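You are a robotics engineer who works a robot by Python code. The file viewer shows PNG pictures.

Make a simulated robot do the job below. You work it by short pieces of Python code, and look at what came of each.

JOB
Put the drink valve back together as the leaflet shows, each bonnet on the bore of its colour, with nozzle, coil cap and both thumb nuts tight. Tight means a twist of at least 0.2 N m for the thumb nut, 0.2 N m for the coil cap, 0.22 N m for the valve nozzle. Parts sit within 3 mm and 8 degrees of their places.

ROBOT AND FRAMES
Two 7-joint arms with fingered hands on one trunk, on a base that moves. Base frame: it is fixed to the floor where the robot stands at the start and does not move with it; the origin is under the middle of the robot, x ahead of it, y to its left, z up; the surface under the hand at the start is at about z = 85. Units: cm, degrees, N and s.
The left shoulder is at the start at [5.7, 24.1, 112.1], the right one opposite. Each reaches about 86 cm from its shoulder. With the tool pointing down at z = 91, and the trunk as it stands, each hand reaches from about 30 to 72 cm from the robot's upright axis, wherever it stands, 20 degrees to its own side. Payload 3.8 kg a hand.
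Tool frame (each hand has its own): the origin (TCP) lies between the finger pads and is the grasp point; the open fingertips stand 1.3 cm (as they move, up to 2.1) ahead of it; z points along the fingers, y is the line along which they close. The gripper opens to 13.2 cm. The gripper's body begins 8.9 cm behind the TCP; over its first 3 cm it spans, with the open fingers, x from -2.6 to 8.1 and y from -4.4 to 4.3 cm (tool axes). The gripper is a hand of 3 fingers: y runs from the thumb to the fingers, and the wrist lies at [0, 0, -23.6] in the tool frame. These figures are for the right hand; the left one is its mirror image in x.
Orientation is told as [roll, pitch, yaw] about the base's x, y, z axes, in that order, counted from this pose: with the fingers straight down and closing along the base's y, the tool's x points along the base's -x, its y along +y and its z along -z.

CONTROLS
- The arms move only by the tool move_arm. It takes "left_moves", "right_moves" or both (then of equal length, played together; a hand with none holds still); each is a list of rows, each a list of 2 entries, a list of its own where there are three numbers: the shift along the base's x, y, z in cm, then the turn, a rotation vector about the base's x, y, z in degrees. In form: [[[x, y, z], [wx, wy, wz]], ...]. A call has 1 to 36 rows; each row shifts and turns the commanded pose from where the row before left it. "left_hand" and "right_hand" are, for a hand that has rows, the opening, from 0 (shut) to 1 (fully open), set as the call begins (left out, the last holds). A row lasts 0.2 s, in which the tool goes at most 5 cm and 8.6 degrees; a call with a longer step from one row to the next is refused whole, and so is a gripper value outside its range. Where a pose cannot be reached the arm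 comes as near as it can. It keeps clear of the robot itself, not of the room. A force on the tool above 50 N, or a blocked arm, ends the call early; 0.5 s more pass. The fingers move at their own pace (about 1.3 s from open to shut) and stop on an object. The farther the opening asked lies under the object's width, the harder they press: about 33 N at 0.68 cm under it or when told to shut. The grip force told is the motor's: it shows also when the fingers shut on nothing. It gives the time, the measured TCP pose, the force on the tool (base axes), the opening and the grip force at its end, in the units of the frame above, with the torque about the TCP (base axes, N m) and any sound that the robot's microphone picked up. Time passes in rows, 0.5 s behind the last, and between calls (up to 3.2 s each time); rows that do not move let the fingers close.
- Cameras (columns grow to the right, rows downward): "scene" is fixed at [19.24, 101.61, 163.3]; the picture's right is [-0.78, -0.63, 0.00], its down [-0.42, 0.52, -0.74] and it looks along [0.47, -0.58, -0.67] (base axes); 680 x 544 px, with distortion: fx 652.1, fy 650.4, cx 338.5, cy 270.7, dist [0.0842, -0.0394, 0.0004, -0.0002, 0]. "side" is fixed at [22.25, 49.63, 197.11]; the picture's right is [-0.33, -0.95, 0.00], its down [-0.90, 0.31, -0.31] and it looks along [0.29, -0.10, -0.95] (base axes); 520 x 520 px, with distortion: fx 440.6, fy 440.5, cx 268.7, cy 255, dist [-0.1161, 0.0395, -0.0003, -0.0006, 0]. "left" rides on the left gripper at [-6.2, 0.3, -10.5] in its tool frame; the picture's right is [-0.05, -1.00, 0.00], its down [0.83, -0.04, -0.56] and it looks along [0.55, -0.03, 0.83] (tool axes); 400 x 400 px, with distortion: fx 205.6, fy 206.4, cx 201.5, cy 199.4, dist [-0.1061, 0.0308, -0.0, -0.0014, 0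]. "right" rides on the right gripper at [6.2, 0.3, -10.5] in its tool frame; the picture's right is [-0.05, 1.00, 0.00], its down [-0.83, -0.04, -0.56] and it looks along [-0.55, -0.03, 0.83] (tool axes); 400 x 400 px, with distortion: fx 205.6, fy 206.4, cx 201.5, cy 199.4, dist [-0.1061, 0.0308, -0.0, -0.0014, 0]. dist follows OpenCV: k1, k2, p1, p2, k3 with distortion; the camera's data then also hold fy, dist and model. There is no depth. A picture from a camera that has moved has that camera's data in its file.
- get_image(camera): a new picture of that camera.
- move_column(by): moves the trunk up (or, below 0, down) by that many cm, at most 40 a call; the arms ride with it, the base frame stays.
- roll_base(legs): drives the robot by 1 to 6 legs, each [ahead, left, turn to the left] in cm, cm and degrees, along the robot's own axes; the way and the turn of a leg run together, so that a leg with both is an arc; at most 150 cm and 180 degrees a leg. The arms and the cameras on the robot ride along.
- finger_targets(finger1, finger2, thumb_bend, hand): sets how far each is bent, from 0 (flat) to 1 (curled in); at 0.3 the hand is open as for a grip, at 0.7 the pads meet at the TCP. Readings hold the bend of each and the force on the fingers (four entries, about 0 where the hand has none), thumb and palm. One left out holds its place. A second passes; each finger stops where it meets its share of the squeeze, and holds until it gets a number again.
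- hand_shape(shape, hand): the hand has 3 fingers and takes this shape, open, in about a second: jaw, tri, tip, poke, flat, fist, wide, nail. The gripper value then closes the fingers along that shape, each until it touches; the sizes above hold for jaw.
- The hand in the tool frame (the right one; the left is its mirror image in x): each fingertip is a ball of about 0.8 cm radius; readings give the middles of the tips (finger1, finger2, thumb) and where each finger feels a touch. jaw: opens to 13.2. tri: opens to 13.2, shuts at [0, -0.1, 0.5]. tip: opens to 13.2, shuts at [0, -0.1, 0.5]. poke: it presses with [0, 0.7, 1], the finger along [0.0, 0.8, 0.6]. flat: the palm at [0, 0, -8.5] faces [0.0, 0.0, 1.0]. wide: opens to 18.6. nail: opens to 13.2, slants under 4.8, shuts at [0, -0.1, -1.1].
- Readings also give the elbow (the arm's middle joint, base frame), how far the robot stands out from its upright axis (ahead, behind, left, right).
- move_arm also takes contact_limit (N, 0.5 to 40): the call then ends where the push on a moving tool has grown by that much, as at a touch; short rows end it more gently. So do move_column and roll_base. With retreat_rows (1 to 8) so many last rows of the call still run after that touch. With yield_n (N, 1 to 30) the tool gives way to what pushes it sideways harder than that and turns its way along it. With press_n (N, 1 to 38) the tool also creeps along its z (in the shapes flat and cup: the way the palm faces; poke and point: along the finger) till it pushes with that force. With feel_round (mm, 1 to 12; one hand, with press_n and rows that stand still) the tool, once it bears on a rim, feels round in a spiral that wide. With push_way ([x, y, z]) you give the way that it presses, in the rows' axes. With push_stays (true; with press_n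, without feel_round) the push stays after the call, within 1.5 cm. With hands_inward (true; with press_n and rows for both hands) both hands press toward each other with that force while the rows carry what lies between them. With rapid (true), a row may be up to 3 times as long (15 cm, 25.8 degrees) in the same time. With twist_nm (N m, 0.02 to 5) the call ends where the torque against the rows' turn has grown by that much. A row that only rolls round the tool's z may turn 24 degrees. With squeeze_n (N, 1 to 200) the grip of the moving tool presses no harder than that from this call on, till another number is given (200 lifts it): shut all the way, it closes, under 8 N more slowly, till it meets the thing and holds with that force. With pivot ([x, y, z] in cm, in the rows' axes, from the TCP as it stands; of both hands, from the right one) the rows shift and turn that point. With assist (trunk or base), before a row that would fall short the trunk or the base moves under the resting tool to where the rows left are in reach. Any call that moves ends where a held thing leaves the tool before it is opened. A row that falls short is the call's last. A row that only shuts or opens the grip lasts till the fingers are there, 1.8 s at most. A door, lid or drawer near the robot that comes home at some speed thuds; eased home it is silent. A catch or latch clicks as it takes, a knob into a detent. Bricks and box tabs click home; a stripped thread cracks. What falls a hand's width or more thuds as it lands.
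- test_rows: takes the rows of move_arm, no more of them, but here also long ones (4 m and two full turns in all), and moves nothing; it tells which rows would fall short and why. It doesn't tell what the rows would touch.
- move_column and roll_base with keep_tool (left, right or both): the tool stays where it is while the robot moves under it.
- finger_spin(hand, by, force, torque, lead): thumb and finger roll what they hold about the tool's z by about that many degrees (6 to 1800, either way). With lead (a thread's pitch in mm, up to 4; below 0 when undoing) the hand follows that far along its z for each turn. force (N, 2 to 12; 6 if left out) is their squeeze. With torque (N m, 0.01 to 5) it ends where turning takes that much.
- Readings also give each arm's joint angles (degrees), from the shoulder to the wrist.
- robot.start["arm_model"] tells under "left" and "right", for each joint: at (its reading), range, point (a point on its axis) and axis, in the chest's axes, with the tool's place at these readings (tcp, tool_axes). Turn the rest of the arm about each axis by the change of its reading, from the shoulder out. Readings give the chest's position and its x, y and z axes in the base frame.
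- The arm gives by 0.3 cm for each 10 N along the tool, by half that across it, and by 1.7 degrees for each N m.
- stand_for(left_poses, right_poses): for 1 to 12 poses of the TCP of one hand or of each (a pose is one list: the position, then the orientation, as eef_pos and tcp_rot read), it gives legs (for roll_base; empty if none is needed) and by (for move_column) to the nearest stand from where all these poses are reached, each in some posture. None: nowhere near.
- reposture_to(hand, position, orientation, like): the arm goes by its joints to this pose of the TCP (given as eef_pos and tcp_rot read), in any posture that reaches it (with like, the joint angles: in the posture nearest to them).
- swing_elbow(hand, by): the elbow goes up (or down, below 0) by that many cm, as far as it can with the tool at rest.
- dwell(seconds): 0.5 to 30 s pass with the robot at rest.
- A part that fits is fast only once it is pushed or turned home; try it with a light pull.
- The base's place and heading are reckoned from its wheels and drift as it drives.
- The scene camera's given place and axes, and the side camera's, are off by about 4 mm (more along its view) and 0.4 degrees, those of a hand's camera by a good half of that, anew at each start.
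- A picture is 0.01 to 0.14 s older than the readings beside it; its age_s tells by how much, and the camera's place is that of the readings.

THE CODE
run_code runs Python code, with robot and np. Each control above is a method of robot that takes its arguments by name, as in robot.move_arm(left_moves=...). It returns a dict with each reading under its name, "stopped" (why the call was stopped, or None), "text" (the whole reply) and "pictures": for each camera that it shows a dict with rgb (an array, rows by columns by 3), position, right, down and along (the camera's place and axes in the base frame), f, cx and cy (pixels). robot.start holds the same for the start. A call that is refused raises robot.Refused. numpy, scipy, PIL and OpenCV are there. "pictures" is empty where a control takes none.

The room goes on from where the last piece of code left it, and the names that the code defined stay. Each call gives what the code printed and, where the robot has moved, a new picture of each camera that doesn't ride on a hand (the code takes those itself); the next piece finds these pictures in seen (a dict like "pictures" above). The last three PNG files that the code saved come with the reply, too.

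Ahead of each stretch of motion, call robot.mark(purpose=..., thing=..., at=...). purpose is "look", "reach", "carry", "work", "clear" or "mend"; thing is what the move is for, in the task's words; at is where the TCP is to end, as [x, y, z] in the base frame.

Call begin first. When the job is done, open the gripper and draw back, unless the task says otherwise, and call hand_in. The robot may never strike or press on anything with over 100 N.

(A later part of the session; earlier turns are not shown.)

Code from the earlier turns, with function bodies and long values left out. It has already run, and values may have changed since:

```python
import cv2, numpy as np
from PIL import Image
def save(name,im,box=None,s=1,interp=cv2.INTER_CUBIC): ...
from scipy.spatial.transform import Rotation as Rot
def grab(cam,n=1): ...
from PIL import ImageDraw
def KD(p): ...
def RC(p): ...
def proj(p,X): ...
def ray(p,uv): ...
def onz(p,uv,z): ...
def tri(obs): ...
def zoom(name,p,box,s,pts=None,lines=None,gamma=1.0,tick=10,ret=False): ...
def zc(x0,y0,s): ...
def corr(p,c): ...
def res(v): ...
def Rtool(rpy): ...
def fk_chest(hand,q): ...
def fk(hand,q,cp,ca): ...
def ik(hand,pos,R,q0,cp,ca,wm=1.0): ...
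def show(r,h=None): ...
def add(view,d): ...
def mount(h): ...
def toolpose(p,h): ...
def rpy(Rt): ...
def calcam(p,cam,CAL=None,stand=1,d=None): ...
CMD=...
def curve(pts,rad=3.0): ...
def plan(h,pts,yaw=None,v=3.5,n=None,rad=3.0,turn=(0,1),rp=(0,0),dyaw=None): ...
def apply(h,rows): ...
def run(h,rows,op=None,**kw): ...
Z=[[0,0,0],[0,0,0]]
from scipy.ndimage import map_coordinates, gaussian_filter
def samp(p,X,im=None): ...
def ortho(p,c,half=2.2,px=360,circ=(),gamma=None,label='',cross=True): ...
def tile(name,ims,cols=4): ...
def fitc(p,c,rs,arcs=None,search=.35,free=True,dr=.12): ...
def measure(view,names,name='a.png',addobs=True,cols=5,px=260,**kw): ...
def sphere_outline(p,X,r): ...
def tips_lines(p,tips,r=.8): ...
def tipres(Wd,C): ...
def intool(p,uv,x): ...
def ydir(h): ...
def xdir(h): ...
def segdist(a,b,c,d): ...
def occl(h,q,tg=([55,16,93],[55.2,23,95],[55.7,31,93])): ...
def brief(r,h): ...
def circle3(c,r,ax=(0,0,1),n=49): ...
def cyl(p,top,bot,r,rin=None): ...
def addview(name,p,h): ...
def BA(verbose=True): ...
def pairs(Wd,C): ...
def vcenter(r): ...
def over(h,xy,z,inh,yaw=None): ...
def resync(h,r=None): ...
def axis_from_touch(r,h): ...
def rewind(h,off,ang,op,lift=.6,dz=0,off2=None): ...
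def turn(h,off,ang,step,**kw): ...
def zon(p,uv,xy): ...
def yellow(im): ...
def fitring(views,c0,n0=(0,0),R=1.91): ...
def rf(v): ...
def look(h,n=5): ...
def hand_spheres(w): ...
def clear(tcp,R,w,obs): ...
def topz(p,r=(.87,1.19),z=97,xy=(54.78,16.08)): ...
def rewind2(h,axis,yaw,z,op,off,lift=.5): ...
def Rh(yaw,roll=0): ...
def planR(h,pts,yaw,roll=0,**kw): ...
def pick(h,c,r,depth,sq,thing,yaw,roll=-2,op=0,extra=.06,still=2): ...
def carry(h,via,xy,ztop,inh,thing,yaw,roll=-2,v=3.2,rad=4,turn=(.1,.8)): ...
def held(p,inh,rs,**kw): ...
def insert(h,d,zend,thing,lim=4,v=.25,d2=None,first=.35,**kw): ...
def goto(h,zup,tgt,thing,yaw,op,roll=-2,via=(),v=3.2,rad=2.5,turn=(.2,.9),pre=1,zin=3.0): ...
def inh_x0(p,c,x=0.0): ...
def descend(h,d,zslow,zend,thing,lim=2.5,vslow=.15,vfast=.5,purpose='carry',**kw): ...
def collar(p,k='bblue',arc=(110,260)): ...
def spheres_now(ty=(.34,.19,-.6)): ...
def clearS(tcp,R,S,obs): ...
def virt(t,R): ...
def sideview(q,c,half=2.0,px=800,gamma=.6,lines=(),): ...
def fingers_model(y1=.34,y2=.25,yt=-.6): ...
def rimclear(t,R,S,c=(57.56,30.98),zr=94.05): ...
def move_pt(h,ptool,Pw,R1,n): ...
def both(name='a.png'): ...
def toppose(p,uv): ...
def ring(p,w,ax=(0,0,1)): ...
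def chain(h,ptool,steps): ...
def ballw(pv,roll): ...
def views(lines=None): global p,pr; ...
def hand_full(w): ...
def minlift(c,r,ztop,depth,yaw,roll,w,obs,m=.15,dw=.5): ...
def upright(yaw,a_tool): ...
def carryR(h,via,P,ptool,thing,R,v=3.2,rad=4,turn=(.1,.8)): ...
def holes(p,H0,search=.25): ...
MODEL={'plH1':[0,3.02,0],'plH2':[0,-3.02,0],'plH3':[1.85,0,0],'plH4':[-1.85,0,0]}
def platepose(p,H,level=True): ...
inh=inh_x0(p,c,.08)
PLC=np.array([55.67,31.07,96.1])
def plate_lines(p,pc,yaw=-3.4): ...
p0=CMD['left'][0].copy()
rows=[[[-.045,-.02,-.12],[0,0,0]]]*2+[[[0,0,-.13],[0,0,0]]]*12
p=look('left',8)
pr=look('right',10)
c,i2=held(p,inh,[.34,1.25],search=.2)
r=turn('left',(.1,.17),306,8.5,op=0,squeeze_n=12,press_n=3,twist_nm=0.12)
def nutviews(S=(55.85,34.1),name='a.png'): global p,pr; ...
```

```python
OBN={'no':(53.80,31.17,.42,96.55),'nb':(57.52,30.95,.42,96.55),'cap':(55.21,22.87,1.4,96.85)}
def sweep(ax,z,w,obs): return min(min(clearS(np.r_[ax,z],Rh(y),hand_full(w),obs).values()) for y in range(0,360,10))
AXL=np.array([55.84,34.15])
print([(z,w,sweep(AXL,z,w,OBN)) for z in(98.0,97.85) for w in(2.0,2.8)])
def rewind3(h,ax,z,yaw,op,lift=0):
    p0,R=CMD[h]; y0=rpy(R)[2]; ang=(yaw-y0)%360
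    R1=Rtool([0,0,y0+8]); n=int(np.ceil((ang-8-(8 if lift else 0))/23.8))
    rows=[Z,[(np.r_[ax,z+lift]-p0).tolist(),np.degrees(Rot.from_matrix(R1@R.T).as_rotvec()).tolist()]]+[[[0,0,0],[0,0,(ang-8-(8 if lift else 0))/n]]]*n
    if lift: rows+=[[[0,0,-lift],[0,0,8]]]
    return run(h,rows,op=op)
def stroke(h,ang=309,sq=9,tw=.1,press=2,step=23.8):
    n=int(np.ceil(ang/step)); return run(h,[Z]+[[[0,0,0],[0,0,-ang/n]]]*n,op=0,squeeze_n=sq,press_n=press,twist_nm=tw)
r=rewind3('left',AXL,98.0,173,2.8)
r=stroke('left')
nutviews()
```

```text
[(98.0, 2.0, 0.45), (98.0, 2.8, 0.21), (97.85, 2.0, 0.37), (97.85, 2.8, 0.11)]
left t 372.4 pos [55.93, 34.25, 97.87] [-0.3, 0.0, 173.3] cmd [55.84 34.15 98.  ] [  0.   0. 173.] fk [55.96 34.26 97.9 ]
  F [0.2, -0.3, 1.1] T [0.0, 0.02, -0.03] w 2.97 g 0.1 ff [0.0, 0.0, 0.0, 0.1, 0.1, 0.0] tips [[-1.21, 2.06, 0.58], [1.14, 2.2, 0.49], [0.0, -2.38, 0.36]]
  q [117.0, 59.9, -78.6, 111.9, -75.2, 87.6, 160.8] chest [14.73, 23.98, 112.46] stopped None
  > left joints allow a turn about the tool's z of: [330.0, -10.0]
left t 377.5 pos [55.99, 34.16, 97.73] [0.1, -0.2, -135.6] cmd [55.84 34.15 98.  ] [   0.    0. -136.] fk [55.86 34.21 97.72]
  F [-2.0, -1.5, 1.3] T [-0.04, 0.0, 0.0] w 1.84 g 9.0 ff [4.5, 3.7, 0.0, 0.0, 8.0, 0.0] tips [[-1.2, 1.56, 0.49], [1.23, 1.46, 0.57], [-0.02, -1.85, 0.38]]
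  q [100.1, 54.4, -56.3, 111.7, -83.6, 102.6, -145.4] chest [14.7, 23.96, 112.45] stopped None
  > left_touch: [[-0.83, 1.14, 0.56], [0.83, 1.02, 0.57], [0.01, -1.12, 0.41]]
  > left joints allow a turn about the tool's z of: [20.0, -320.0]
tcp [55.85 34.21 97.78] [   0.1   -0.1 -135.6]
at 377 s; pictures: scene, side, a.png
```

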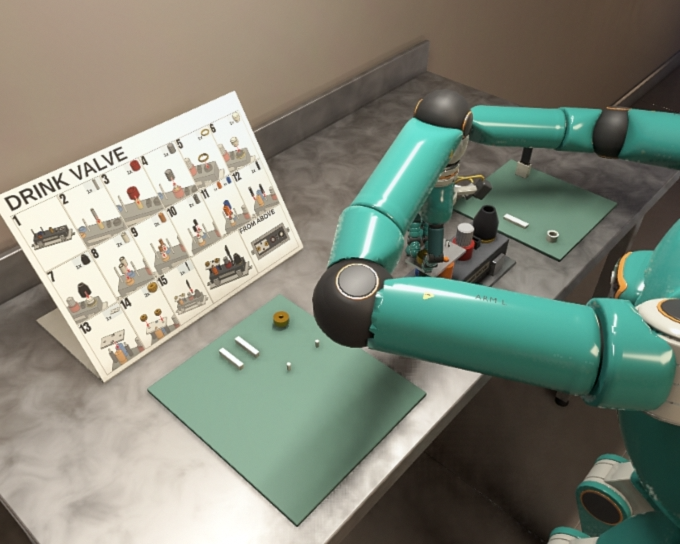

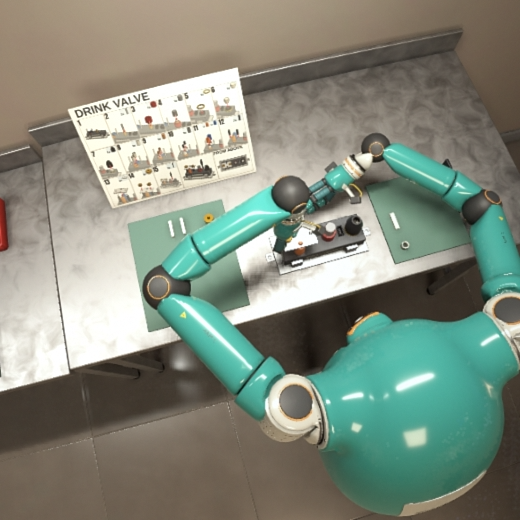

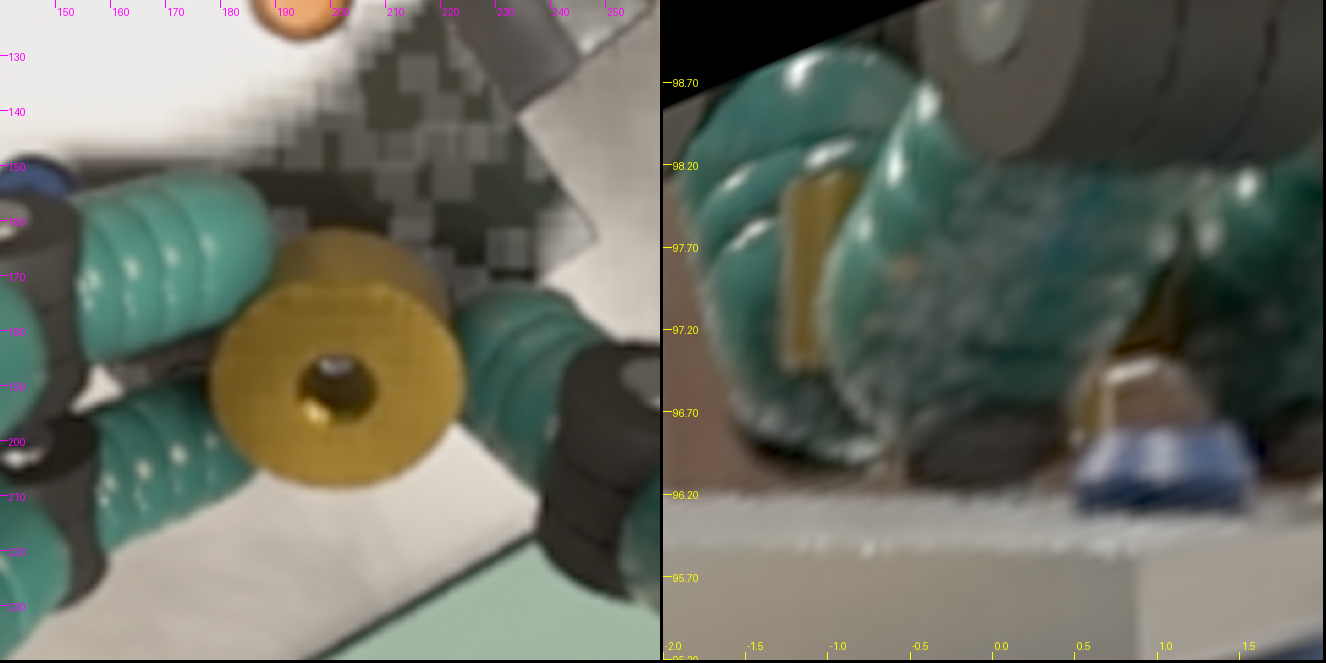

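```python
for i in range(2):
    r=rewind3('left',AXL,98.1-.03*i,173,2.8)
    r=stroke('left',press=1.5)
    if r['stopped']: break
    CMD['left'][0]=np.array(r['left_eef_pos'])*.5+CMD['left'][0]*.5; p=look('left',1)
nutviews()
```

```text
left t 381.6 pos [55.99, 34.17, 98.11] [-0.3, 0.1, 173.1] cmd [55.84 34.15 98.1 ] [  0.   0. 173.] fk [55.92 34.2  98.06]
  F [0.1, -0.3, 0.0] T [0.04, -0.03, 0.01] w 2.74 g 0.0 ff [0.1, 0.0, 0.0, 0.0, 0.1, 0.0] tips [[-1.19, 2.19, 0.54], [1.22, 2.21, 0.5], [0.05, -2.38, 0.36]]
  q [117.3, 60.1, -78.5, 112.1, -75.1, 87.6, 160.6] chest [14.74, 23.92, 112.45] stopped None
  > left joints allow a turn about the tool's z of: [330.0, -10.0]
left t 386.5 pos [55.83, 34.16, 97.87] [0.0, -0.1, -136.2] cmd [55.84 34.15 98.1 ] [   0.    0. -136.] fk [55.8  34.16 97.91]
  F [-3.2, -0.9, 2.4] T [-0.04, 0.01, 0.03] w 1.88 g 8.8 ff [4.4, 4.7, 0.1, 0.0, 8.5, 0.0] tips [[-1.2, 1.6, 0.39], [1.16, 1.54, 0.47], [-0.06, -1.76, 0.45]]
  q [100.2, 54.3, -55.9, 111.7, -83.5, 103.1, -145.8] chest [14.7, 23.9, 112.45] stopped None
  > left_touch: [[-0.75, 1.06, 0.5], [0.84, 1.05, 0.47], [0.0, -1.09, 0.4]]
  > left joints allow a turn about the tool's z of: [20.0, -320.0]
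left t 390.6 pos [55.92, 34.12, 97.88] [-0.4, 0.0, 173.3] cmd [55.84 34.15 98.07] [  0.   0. 173.] fk [56.03 34.27 98.04]
  F [-0.1, 0.3, -0.5] T [0.0, -0.02, -0.02] w 2.89 g 0.1 ff [0.0, 0.0, 0.1, 0.1, 0.0, 0.1] tips [[-1.22, 2.29, 0.52], [1.21, 2.12, 0.51], [0.04, -2.36, 0.3]]
  q [115.3, 59.6, -76.8, 111.9, -76.1, 88.7, 161.1] chest [14.73, 23.95, 112.67] stopped None
  > left joints allow a turn about the tool's z of: [330.0, -10.0]
left t 395.9 pos [55.77, 34.15, 97.81] [-0.5, 0.0, -135.9] cmd [55.84 34.15 98.07] [   0.    0. -136.] fk [55.97 34.21 97.95]
  F [-1.8, -0.1, 0.4] T [0.0, 0.08, -0.01] w 1.63 g 8.7 ff [5.0, 4.5, 0.0, 0.0, 8.0, 0.1] tips [[-1.21, 1.59, 0.57], [1.24, 1.47, 0.5], [0.02, -1.76, 0.4]]
  q [99.6, 53.8, -55.8, 111.2, -83.9, 103.5, -145.6] chest [14.7, 23.94, 112.66] stopped None
  > left_touch: [[-0.78, 1.13, 0.42], [0.7, 1.25, 0.5], [-0.14, -1.18, 0.43]]
  > left joints allow a turn about the tool's z of: [20.0, -320.0]
tcp [55.82 34.18 97.9 ] [  -0.4   -0.  -135.7]
at 396 s; pictures: scene, side, a.png
```

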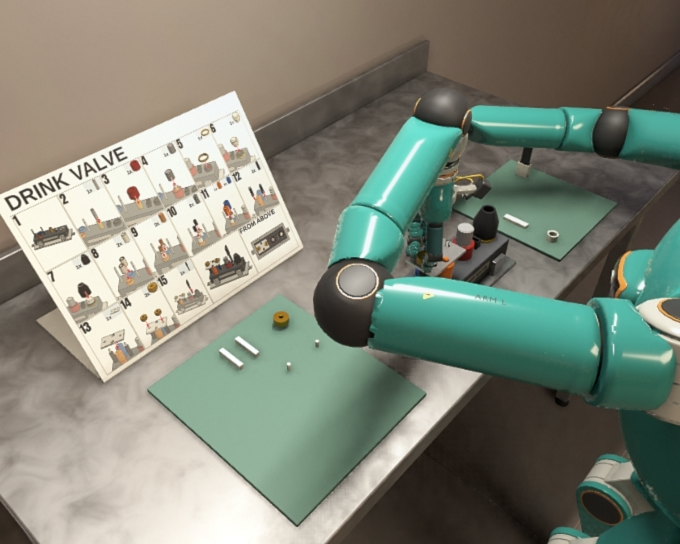

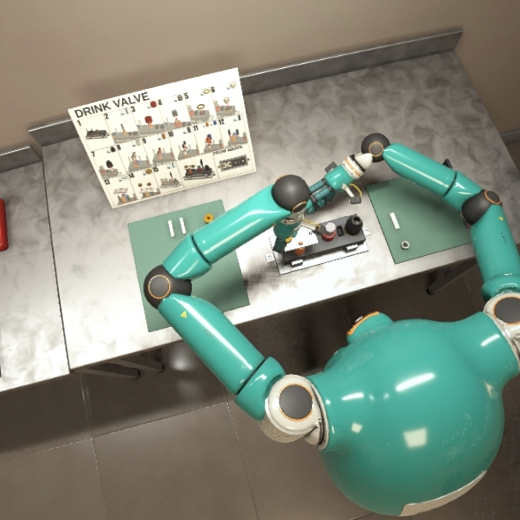

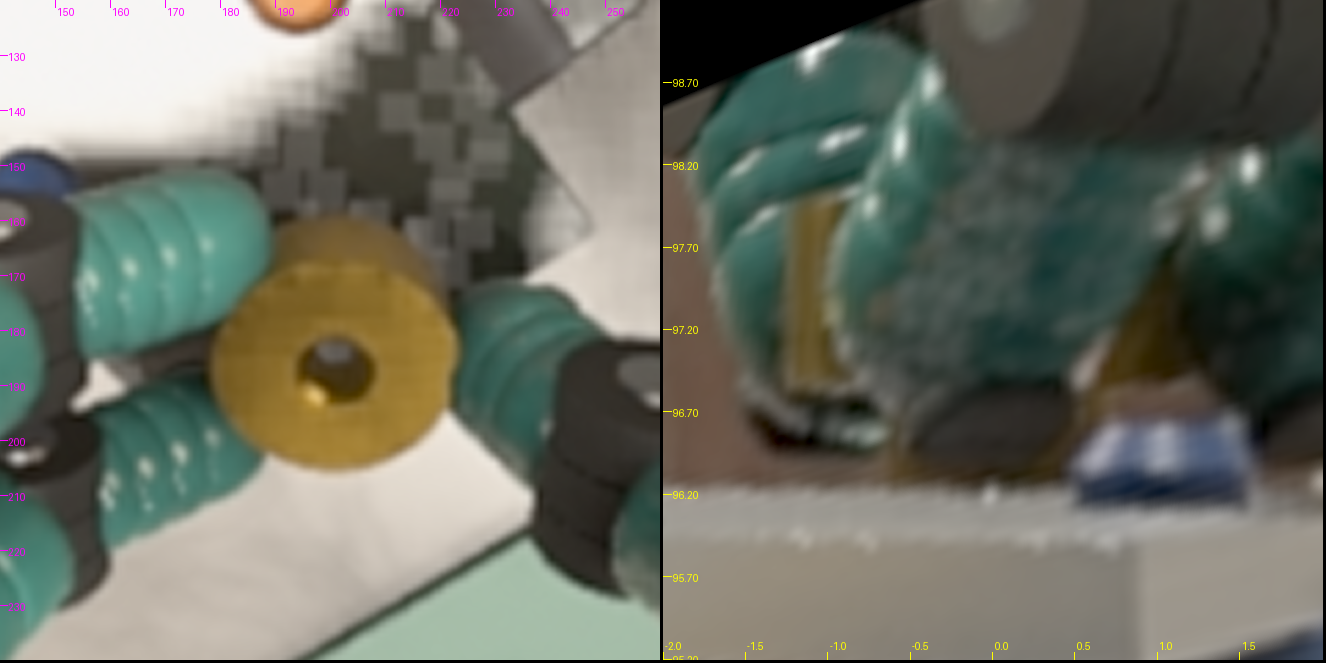

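```python
r=rewind3('left',AXL+[-.05,-.02],97.9,173,2.8,lift=.2)
r=stroke('left',sq=20,tw=.15,press=1.5,step=12)
nutviews()
```

```text
left t 400.2 pos [55.93, 34.07, 97.7] [0.5, 0.1, 173.2] cmd [55.79 34.13 97.9 ] [  0.   0. 173.] fk [55.94 34.26 97.79]
  F [-0.6, -1.1, -0.6] T [-0.02, -0.01, 0.0] w 2.68 g 0.0 ff [0.0, 0.1, 0.1, 0.0, 0.0, 0.0] tips [[-1.14, 2.19, 0.5], [1.21, 2.21, 0.46], [0.0, -2.45, 0.56]]
  q [113.8, 59.6, -76.4, 111.8, -76.6, 88.0, 160.7] chest [14.48, 24.0, 112.92] stopped None
  > left joints allow a turn about the tool's z of: [330.0, -10.0]
left t 407.3 pos [55.87, 34.34, 97.57] [-0.1, 0.1, -114.5] cmd [55.79 34.13 97.9 ] [   0.    0. -136.] fk [55.83 34.43 97.67]
  F [0.2, 0.3, -0.2] T [-0.06, -0.03, 0.05] w 1.65 g 20.1 ff [13.3, 10.2, 0.0, 0.0, 18.9, 0.1] tips [[-1.17, 1.58, 0.47], [1.17, 1.36, 0.41], [0.01, -1.67, 0.45]]
  q [99.6, 54.5, -57.5, 111.6, -84.1, 101.8, -124.7] chest [14.45, 24.01, 112.92] stopped stopped in row 26 (left hand): the torque grew by the amount asked; the commanded pose is now the measured one
  > left_touch: [[-0.9, 1.19, 0.6], [0.68, 0.96, 0.27], [-0.16, -1.14, 0.35]]
  > left joints allow a turn about the tool's z of: [40.0, -300.0]
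  > stopped in row 26 (left hand): the torque grew by the amount asked; the commanded pose is now the measured one
tcp [55.82 34.39 97.66] [  -0.     0.2 -114.6]
at 407 s; pictures: scene, side, a.png
```

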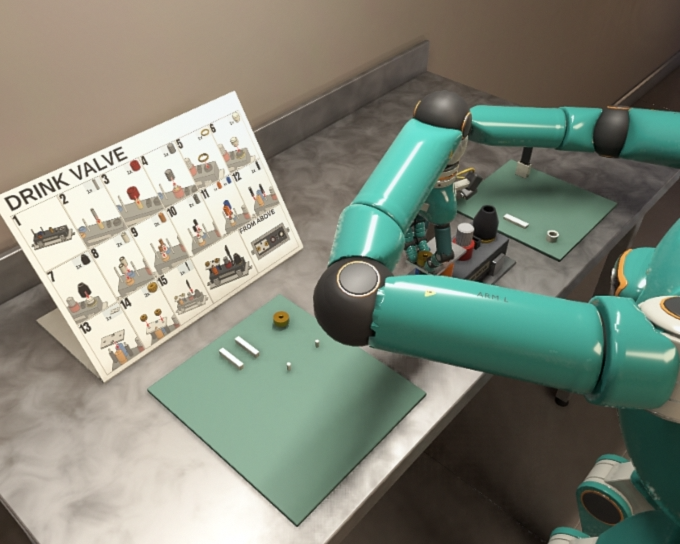

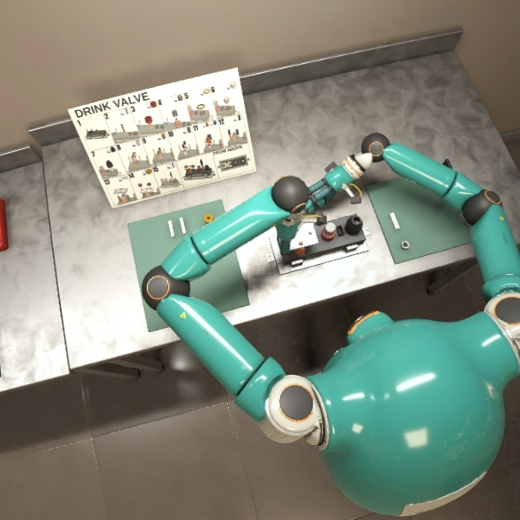

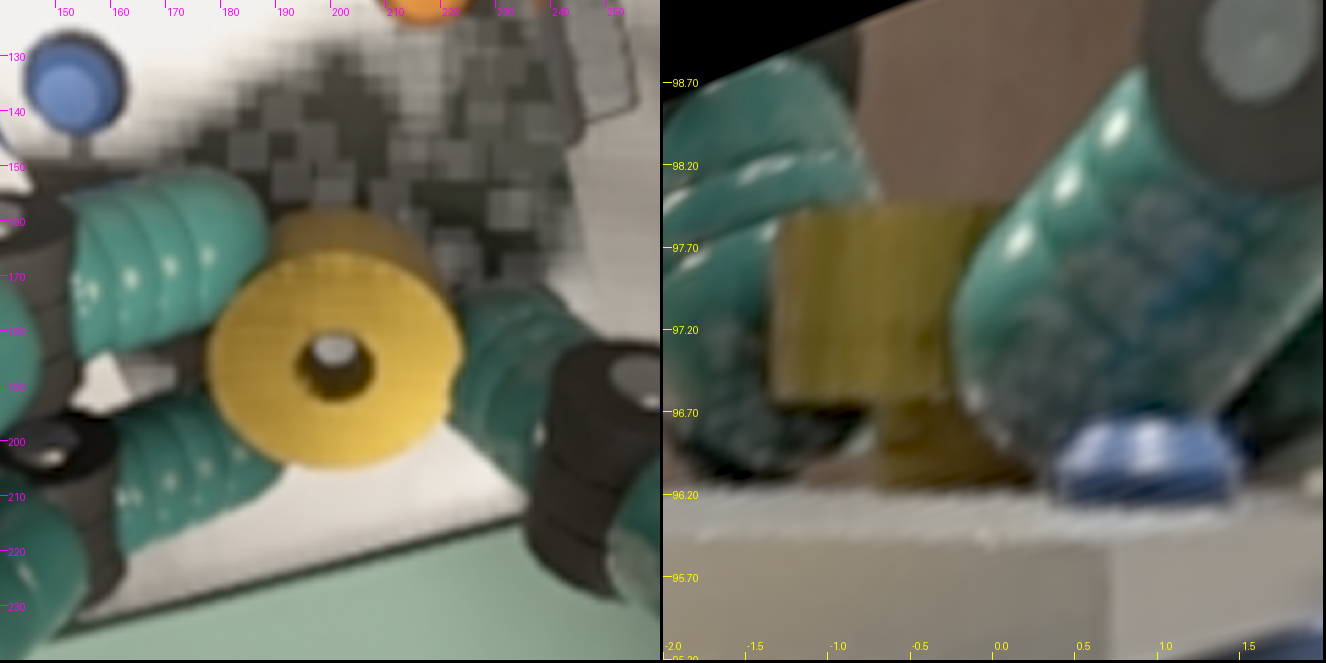

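```python
r=turn('left',(-.1,0),40,1.6,op=0,squeeze_n=30,twist_nm=0.24)
print(r['left_torque'])
nutviews()
```

```text
left t 411.1 pos [55.84, 34.36, 97.69] [-0.2, -0.1, -126.3] cmd [55.82 34.39 97.66] [  -0.     0.2 -154.6] fk [55.94 34.4  97.6 ]
  F [0.2, 0.8, 0.4] T [-0.04, 0.01, 0.22] w 1.68 g 30.2 ff [19.3, 16.5, 0.0, 0.0, 28.6, 0.1] tips [[-1.17, 1.58, 0.47], [1.23, 1.17, 0.34], [0.01, -1.67, 0.45]]
  q [102.0, 55.7, -60.5, 111.5, -82.6, 99.5, -136.9] chest [14.55, 23.98, 112.78] stopped stopped in row 9 (left hand): the torque grew by the amount asked; the commanded pose is now the measured one
  > left_touch: [[-0.94, 1.15, 0.49], [0.71, 0.86, 0.42], [0.02, -1.17, 0.38]]
  > left joints allow a turn about the tool's z of: [30.0, -310.0]
  > stopped in row 9 (left hand): the torque grew by the amount asked; the commanded pose is now the measured one
[-0.04, 0.01, 0.22]
tcp [55.84 34.39 97.61] [  -0.2   -0.  -126.2]
at 411 s; pictures: scene, side, a.png
```

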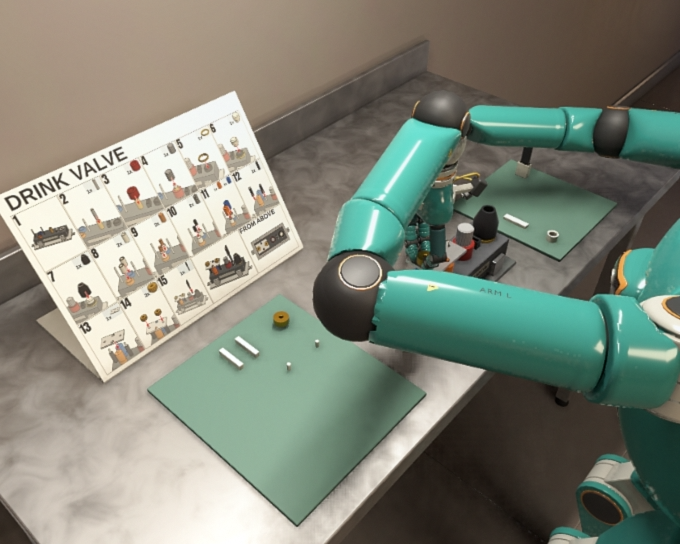

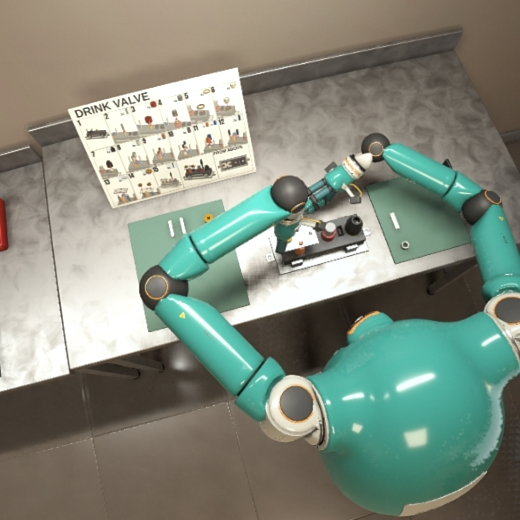

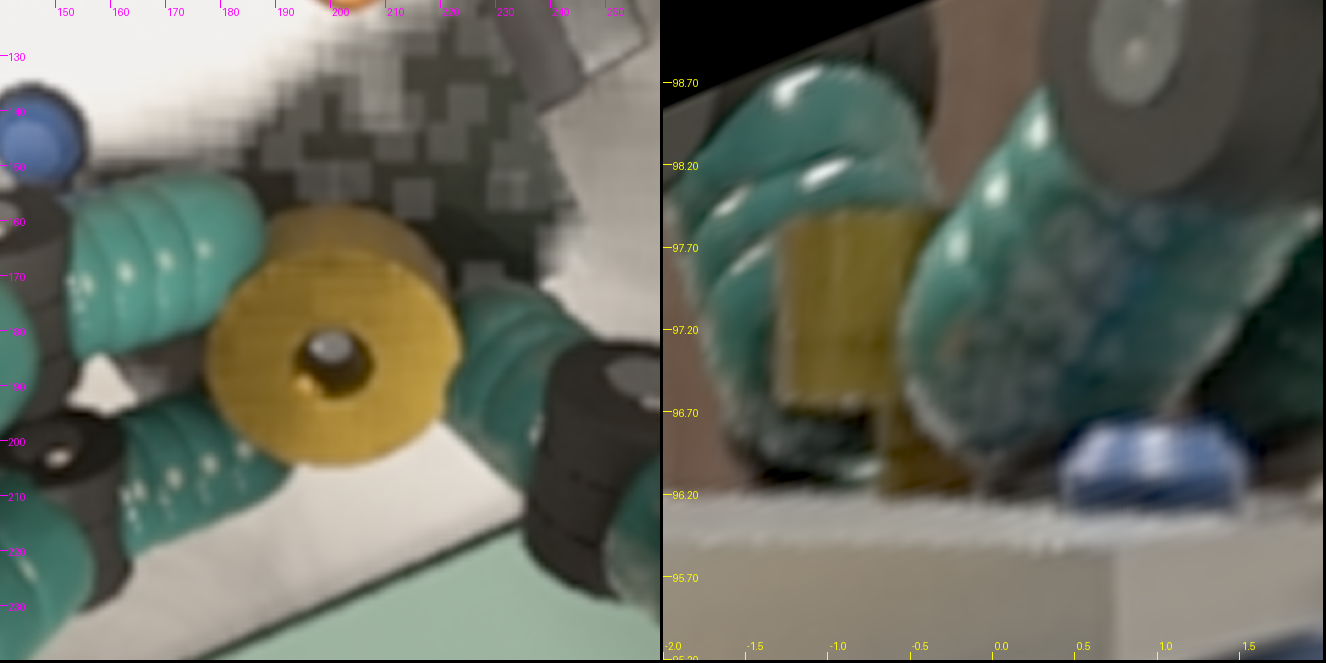

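```python
r=turn('left',(-.1,0),14,1.0,op=0,squeeze_n=32,twist_nm=0.11)
print(r['left_torque'],r['text'][-300:])
nutviews()
```

```text
left t 416.0 pos [55.97, 34.45, 97.48] [-0.1, 0.0, -140.0] cmd [55.84 34.39 97.61] [  -0.2   -0.  -140.2] fk [55.95 34.46 97.53]
  F [1.6, 2.6, 0.0] T [0.0, 0.03, 0.23] w 1.71 g 32.1 ff [20.1, 19.1, 0.0, 0.0, 29.8, 0.1] tips [[-1.29, 1.64, 0.46], [1.23, 1.17, 0.34], [0.01, -1.67, 0.45]]
  q [101.4, 55.5, -59.8, 111.6, -83.0, 100.0, -150.5] chest [14.58, 24.0, 112.78] stopped None
  > left_touch: [[-0.93, 1.23, 0.42], [0.77, 0.96, 0.41], [0.09, -1.1, 0.4]]
  > left joints allow a turn about the tool's z of: [20.0, -320.0]
[0.0, 0.03, 0.23] llow a turn about the tool's z of: [20.0, -320.0]
trunk travel left (down, up): [-42.5, 5.7]
robot x, y, heading: [12.48, 23.93, 0.1]
stands out: [62.4, 28.0, 45.3, 44.5]
chest position: [14.58, 24.0, 112.78]
chest axes: [[0.9391, -0.0027, -0.3437], [0.0029, 1.0, -0.0002], [0.3437, -0.0008, 0.9391]]
tcp [55.93 34.41 97.58] [  -0.     0.1 -139.9]
at 416 s; pictures: scene, side, a.png
```

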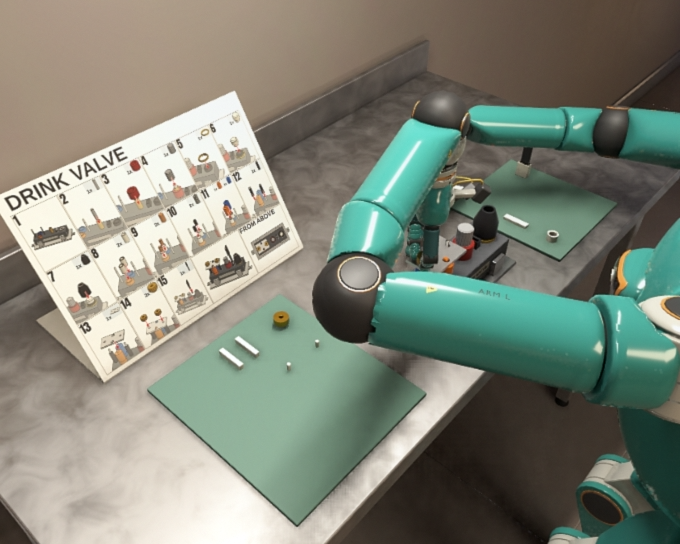

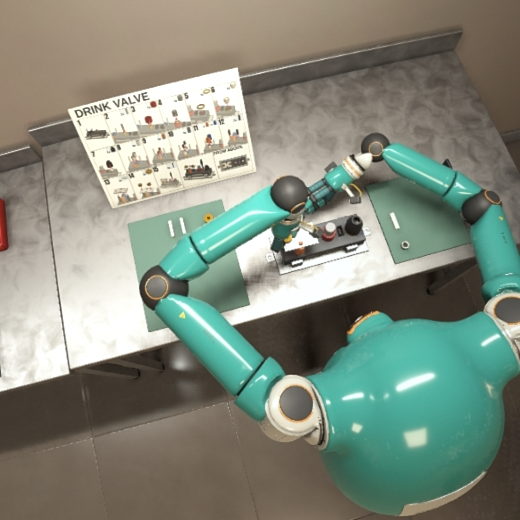

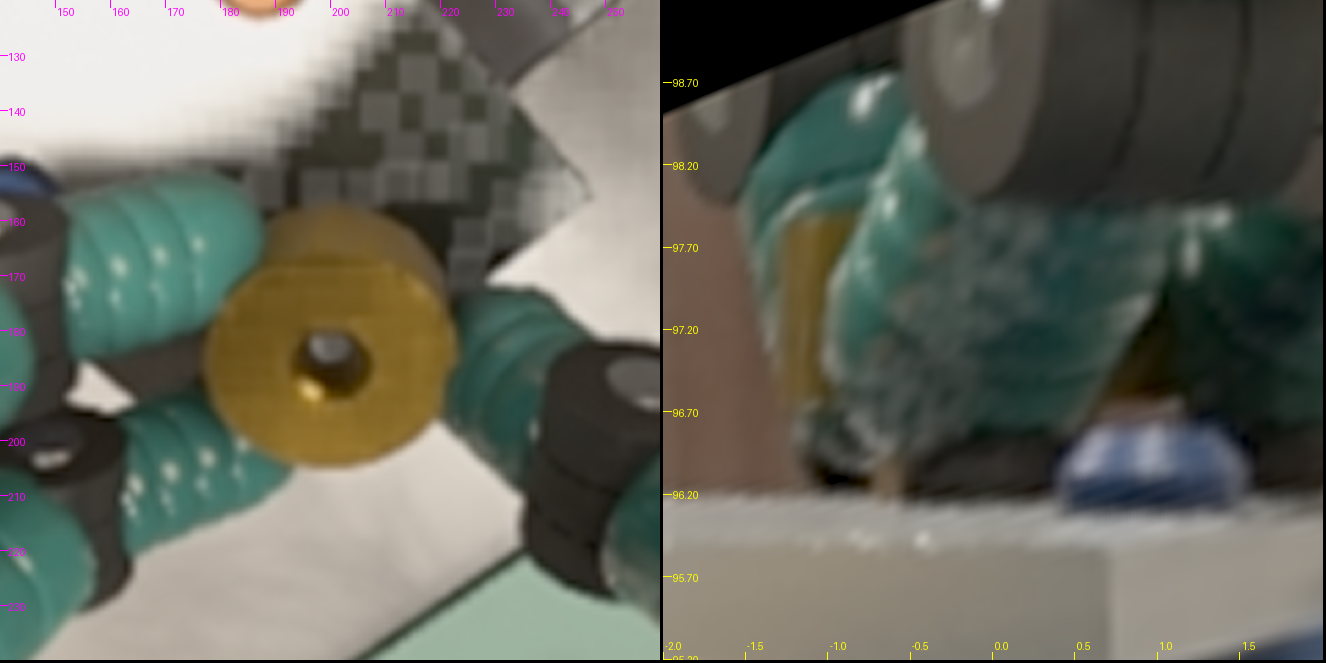

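```python
for i in range(2):
    r=robot.dwell(seconds=.5); print(r['left_torque'],r['left_tcp_rot'],[k for k in r if 'mean' in k or 'heard' in k or 'sound' in k])
```

```text
[0.01, 0.0, 0.21] [-0.1, 0.0, -140.0] ['left_mean force', 'right_mean force']
[-0.01, -0.04, 0.22] [-0.1, 0.0, -140.0] ['left_mean force', 'right_mean force']
at 417 s; pictures: scene, side
```

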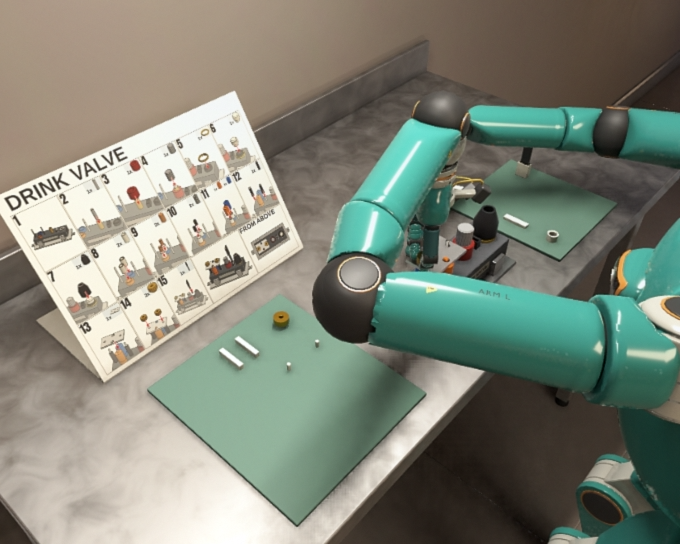

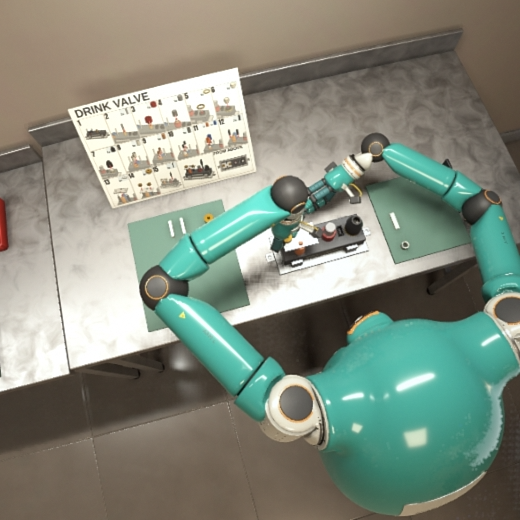

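```python
def rewind4(h,ax,z,yaw,op,lift=.2):
    p0,R=CMD[h]; y0=rpy(R)[2]; ang=(yaw-y0)%360; up=max(0,min(.25,z+lift-p0[2]))
    R1=Rtool([0,0,y0+8]); n=int(np.ceil((ang-16)/23.8))
    rows=[[[0,0,up],[0,0,0]],[(np.r_[ax,z+lift]-p0-[0,0,up]).tolist(),np.degrees(Rot.from_matrix(R1@R.T).as_rotvec()).tolist()]]+[[[0,0,0],[0,0,(ang-16)/n]]]*n+[[[0,0,-lift],[0,0,8]]]
    return run(h,rows,op=op)
r=rewind4('left',[55.86,34.2],97.85,0,2.8)
r=run('left',[Z]+[[[0,0,0],[0,0,-4]]]*33,op=0,squeeze_n=32,twist_nm=.31)
print(r['left_torque'])
nutviews()
```

```text
left t 419.2 pos [55.8, 34.22, 97.89] [-0.4, 0.0, -0.6] cmd [55.86 34.2  97.85] [0. 0. 0.] fk [55.87 34.21 97.91]
  F [-0.5, 0.5, 0.6] T [0.01, -0.01, -0.03] w 2.9 g 0.0 ff [0.0, 0.0, 0.0, 0.1, 0.1, 0.0] tips [[-1.2, 2.17, 0.63], [1.13, 2.24, 0.49], [0.02, -2.28, 0.41]]
  q [106.5, 57.4, -66.4, 111.6, -80.0, 95.0, -11.5] chest [14.53, 24.01, 112.89] stopped None
  > left joints allow a turn about the tool's z of: [160.0, -190.0]
left t 423.3 pos [55.79, 34.3, 97.74] [-0.2, 0.1, -31.6] cmd [55.86 34.2  97.85] [   0.    0. -132.] fk [55.72 34.28 97.8 ]
  F [-4.4, 1.4, -1.0] T [0.05, -0.05, 0.2] w 1.97 g 31.5 ff [18.1, 18.9, 0.1, 0.0, 28.7, 0.0] tips [[-1.26, 1.52, 0.52], [1.21, 1.09, 0.36], [0.04, -1.73, 0.31]]
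  q [104.7, 56.8, -64.2, 111.8, -80.9, 96.6, -42.2] chest [14.5, 24.03, 112.9] stopped stopped in row 10 (left hand): the torque grew by the amount asked; the commanded pose is now the measured one
  > left_touch: [[-0.93, 1.06, 0.47], [0.72, 0.9, 0.42], [0.0, -1.23, 0.27]]
  > left joints allow a turn about the tool's z of: [130.0, -220.0]
  > stopped in row 10 (left hand): the torque grew by the amount asked; the commanded pose is now the measured one
[0.05, -0.05, 0.2]
tcp [55.68 34.25 97.8 ] [ -0.2   0.3 -31.5]
at 423 s; pictures: scene, side, a.png
```

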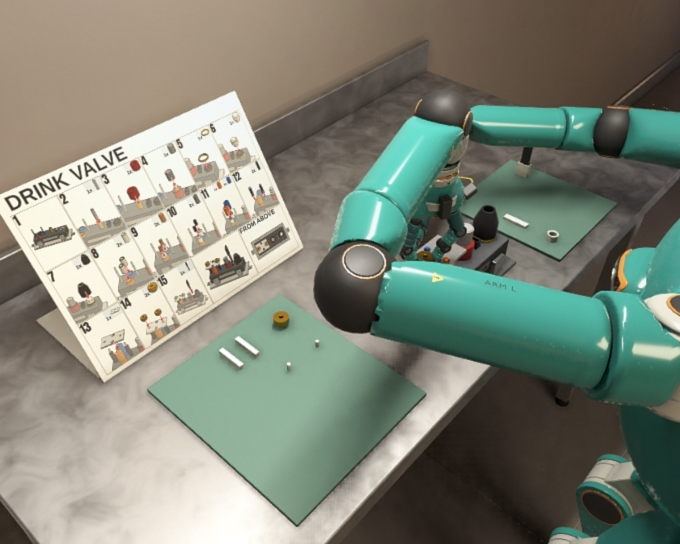

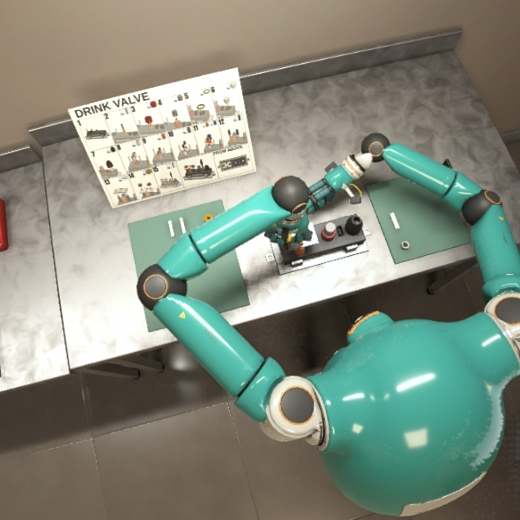

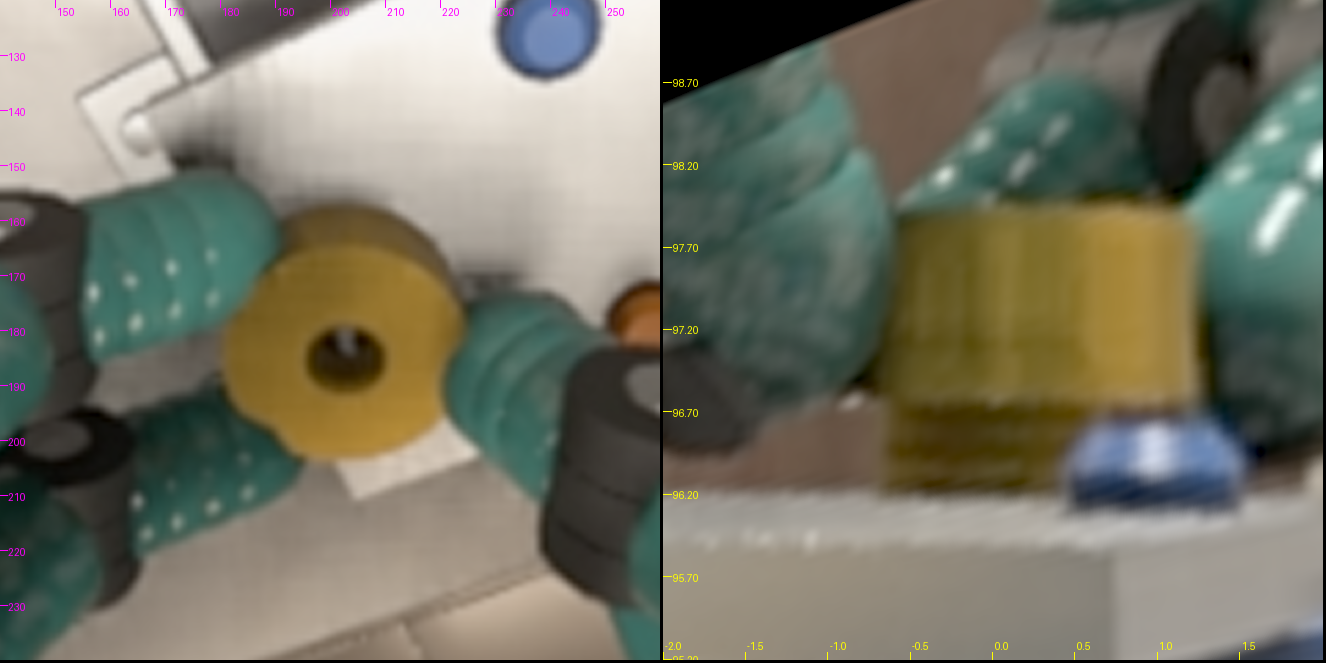

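```python
pr0=look('right',20); p0_=look('left',20)
r=turn('left',(-.1,-.05),8,.8,op=0,squeeze_n=32,twist_nm=.2)
print(r['left_torque'])
pr=look('right',20); p=look('left',20)
def knurl(q,S=(55.88,34.1),z=(97.0,97.6)):
    d=q['position'][:2]-np.array(S); a0=np.arctan2(d[1],d[0]); A=a0+np.radians(np.arange(-70,70,1.)); Zs=np.linspace(*z,12)
    X=np.stack(np.broadcast_arrays(S[0]+1.25*np.cos(A)[None],S[1]+1.25*np.sin(A)[None],Zs[:,None]),-1)
    uv=proj(q,X.reshape(-1,3)).reshape(len(Zs),len(A),2).astype(np.float32)
    return cv2.remap(q['f32'],uv[...,0],uv[...,1],cv2.INTER_CUBIC)[...,:2].mean((0,2))
k0,k1=knurl(pr0),knurl(pr)
I=Image.new('RGB',(1400,420),'white'); D=ImageDraw.Draw(I)
for k,col in((k0,'blue'),(k1,'red')):
    hp=np.log(k)-gaussian_filter(np.log(k),6); D.line([(i*10,210-v*1500) for i,v in enumerate(hp)],fill=col,width=2)
for i in range(0,140,10): D.text((i*10,400),str(i-70),fill='black')
I.save('b.png')
tile('a.png',[sideview(q,[55.85,34.1,97.2],1.6,640,gamma=.7) for q in(pr0,pr)])
```

```text
left t 426.9 pos [55.76, 34.34, 97.76] [0.0, 0.4, -39.1] cmd [55.68 34.25 97.8 ] [ -0.2   0.3 -39.5] fk [55.66 34.32 97.83]
  F [-3.0, 1.4, -0.2] T [0.05, -0.01, 0.25] w 1.86 g 32.1 ff [19.1, 18.8, 0.0, 0.1, 28.5, 0.0] tips [[-1.26, 1.52, 0.52], [1.21, 1.09, 0.36], [0.04, -1.73, 0.31]]
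  q [104.5, 56.5, -63.8, 111.8, -81.1, 97.3, -49.5] chest [14.49, 24.03, 112.9] stopped None
  > left_touch: [[-0.95, 1.04, 0.47], [0.7, 0.78, 0.4], [0.09, -1.26, 0.33]]
  > left joints allow a turn about the tool's z of: [120.0, -220.0]
[0.05, -0.01, 0.25]
at 427 s; pictures: scene, side, b.png, a.png
```

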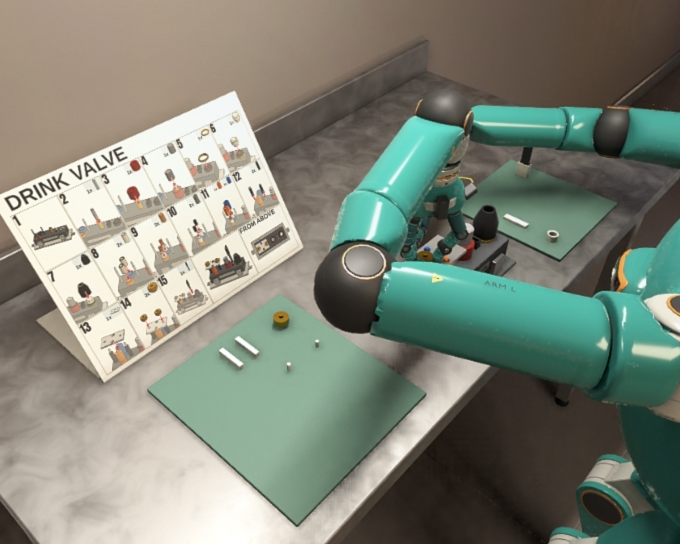

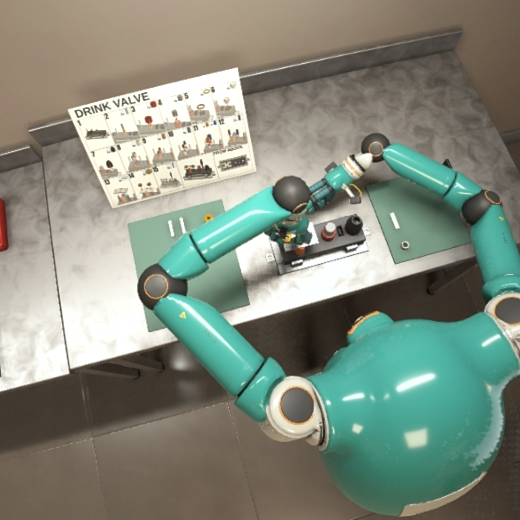

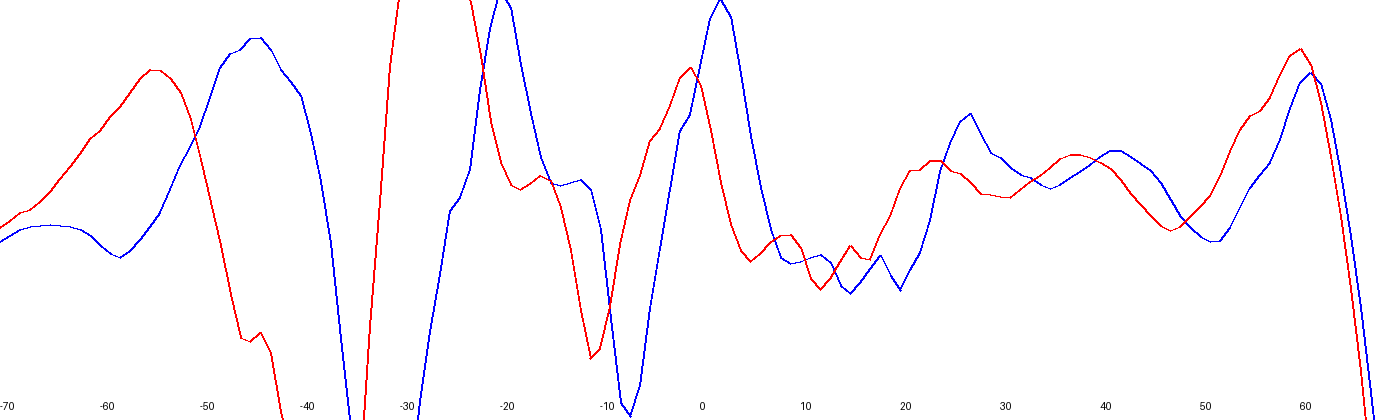

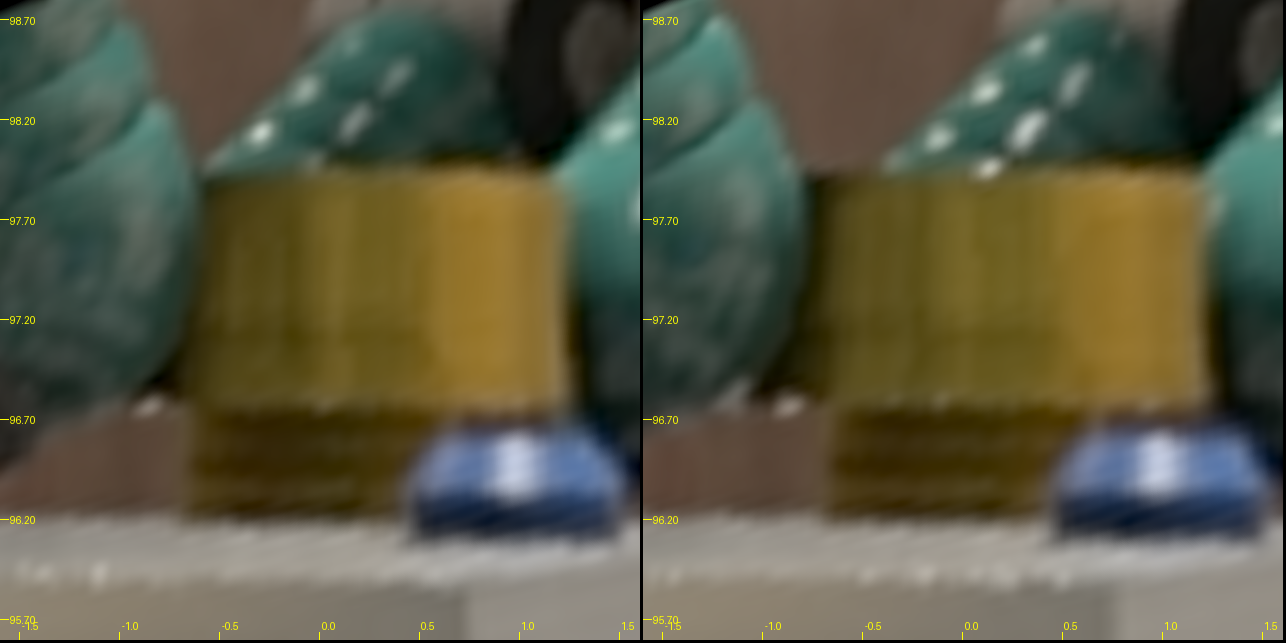

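```python
robot.mark(purpose='work',thing='thumb nut',at=CMD['left'][0].tolist())
piv=CMD['left'][1]@np.array([-.1,-.05,0])
r=run('left',[[[0,0,0],[0,0,-3.0]]]*12+[Z]*3,pivot=piv.tolist(),twist_nm=.14)
print(r['text'])
nutviews()
```

```text
left t 430.0 pos [55.66, 34.71, 97.75] [-0.4, 0.4, -75.4] cmd [55.64 34.32 97.83] [  0.1   0.4 -75.1] fk [55.62 34.63 97.8 ]
  F [-3.2, 9.3, 0.5] T [0.03, -0.04, 0.18] w 1.77 g 31.8 ff [22.2, 10.2, 0.0, 0.0, 25.1, 0.0] tips [[-1.12, 1.72, 0.51], [1.21, 0.4, 0.28], [0.01, -1.56, 0.18]]
  q [102.6, 56.2, -61.5, 111.8, -81.9, 99.0, -85.9] chest [14.43, 24.04, 112.95] stopped None
  > left_mean force: [-4.39, 10.0, 0.05]
  > left_touch: [[-1.02, 1.37, 0.48], [0.64, 0.3, 0.24], [-0.24, -1.11, 0.09]]
  > right_mean force: [0.25, -0.28, -0.48]
  > left joints allow a turn about the tool's z of: [80.0, -260.0]
time_s: 430.0
left_eef_pos: [55.66, 34.71, 97.75]
left_tcp_rot: [-0.4, 0.4, -75.4]
left_contact_force: [-3.2, 9.3, 0.5]
left_mean force: [-4.39, 10.0, 0.05]
left_torque: [0.03, -0.04, 0.18]
left_width: 1.77
left_grasp_force: 31.8
left_shape: tip
left_bend: [0.65, 0.72, 0.63]
left_finger forces: [22.2, 10.2, 0.0, 0.0, 25.1, 0.0]
left_fingertips: [[-1.12, 1.72, 0.51], [1.21, 0.4, 0.28], [0.01, -1.56, 0.18]]
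left_touch: [[-1.02, 1.37, 0.48], [0.64, 0.3, 0.24], [-0.24, -1.11, 0.09]]
left_joint angles: [102.6, 56.2, -61.5, 111.8, -81.9, 99.0, -85.9]
left_elbow: [47.49, 62.77, 116.51]
right_eef_pos: [64.01, 25.71, 90.72]
right_tcp_rot: [57.4, 0.1, 13.9]
right_contact_force: [-0.5, -0.8, 0.1]
right_mean force: [0.25, -0.28, -0.48]
right_torque: [-0.04, 0.01, 0.01]
right_width: 5.0
right_grasp_force: 0.1
right_shape: tip
right_bend: [0.55, 0.55, 0.55]
right_finger forces: [0.0, 0.0, 0.0, 0.1, 0.0, 0.0]
right_fingertips: [[1.23, 3.28, 0.51], [-1.21, 3.29, 0.51], [0.0, -3.4, 0.36]]
right_joint angles: [76.1, 42.5, -47.2, 79.5, 117.4, -68.0, -66.3]
right_elbow: [46.12, -12.88, 101.42]
left joints allow a turn about the tool's z of: [80.0, -260.0]
trunk travel left (down, up): [-42.6, 5.6]
robot x, y, heading: [12.48, 23.94, 0.1]
stands out: [62.4, 28.0, 45.4, 44.4]
chest position: [14.43, 24.04, 112.95]
chest axes: [[0.9402, -0.003, -0.3407], [0.0028, 1.0, -0.001], [0.3407, 0.0, 0.9402]]
tcp [55.6  34.68 97.78] [ -0.3   0.4 -75.3]
at 430 s; pictures: scene, side, a.png
```

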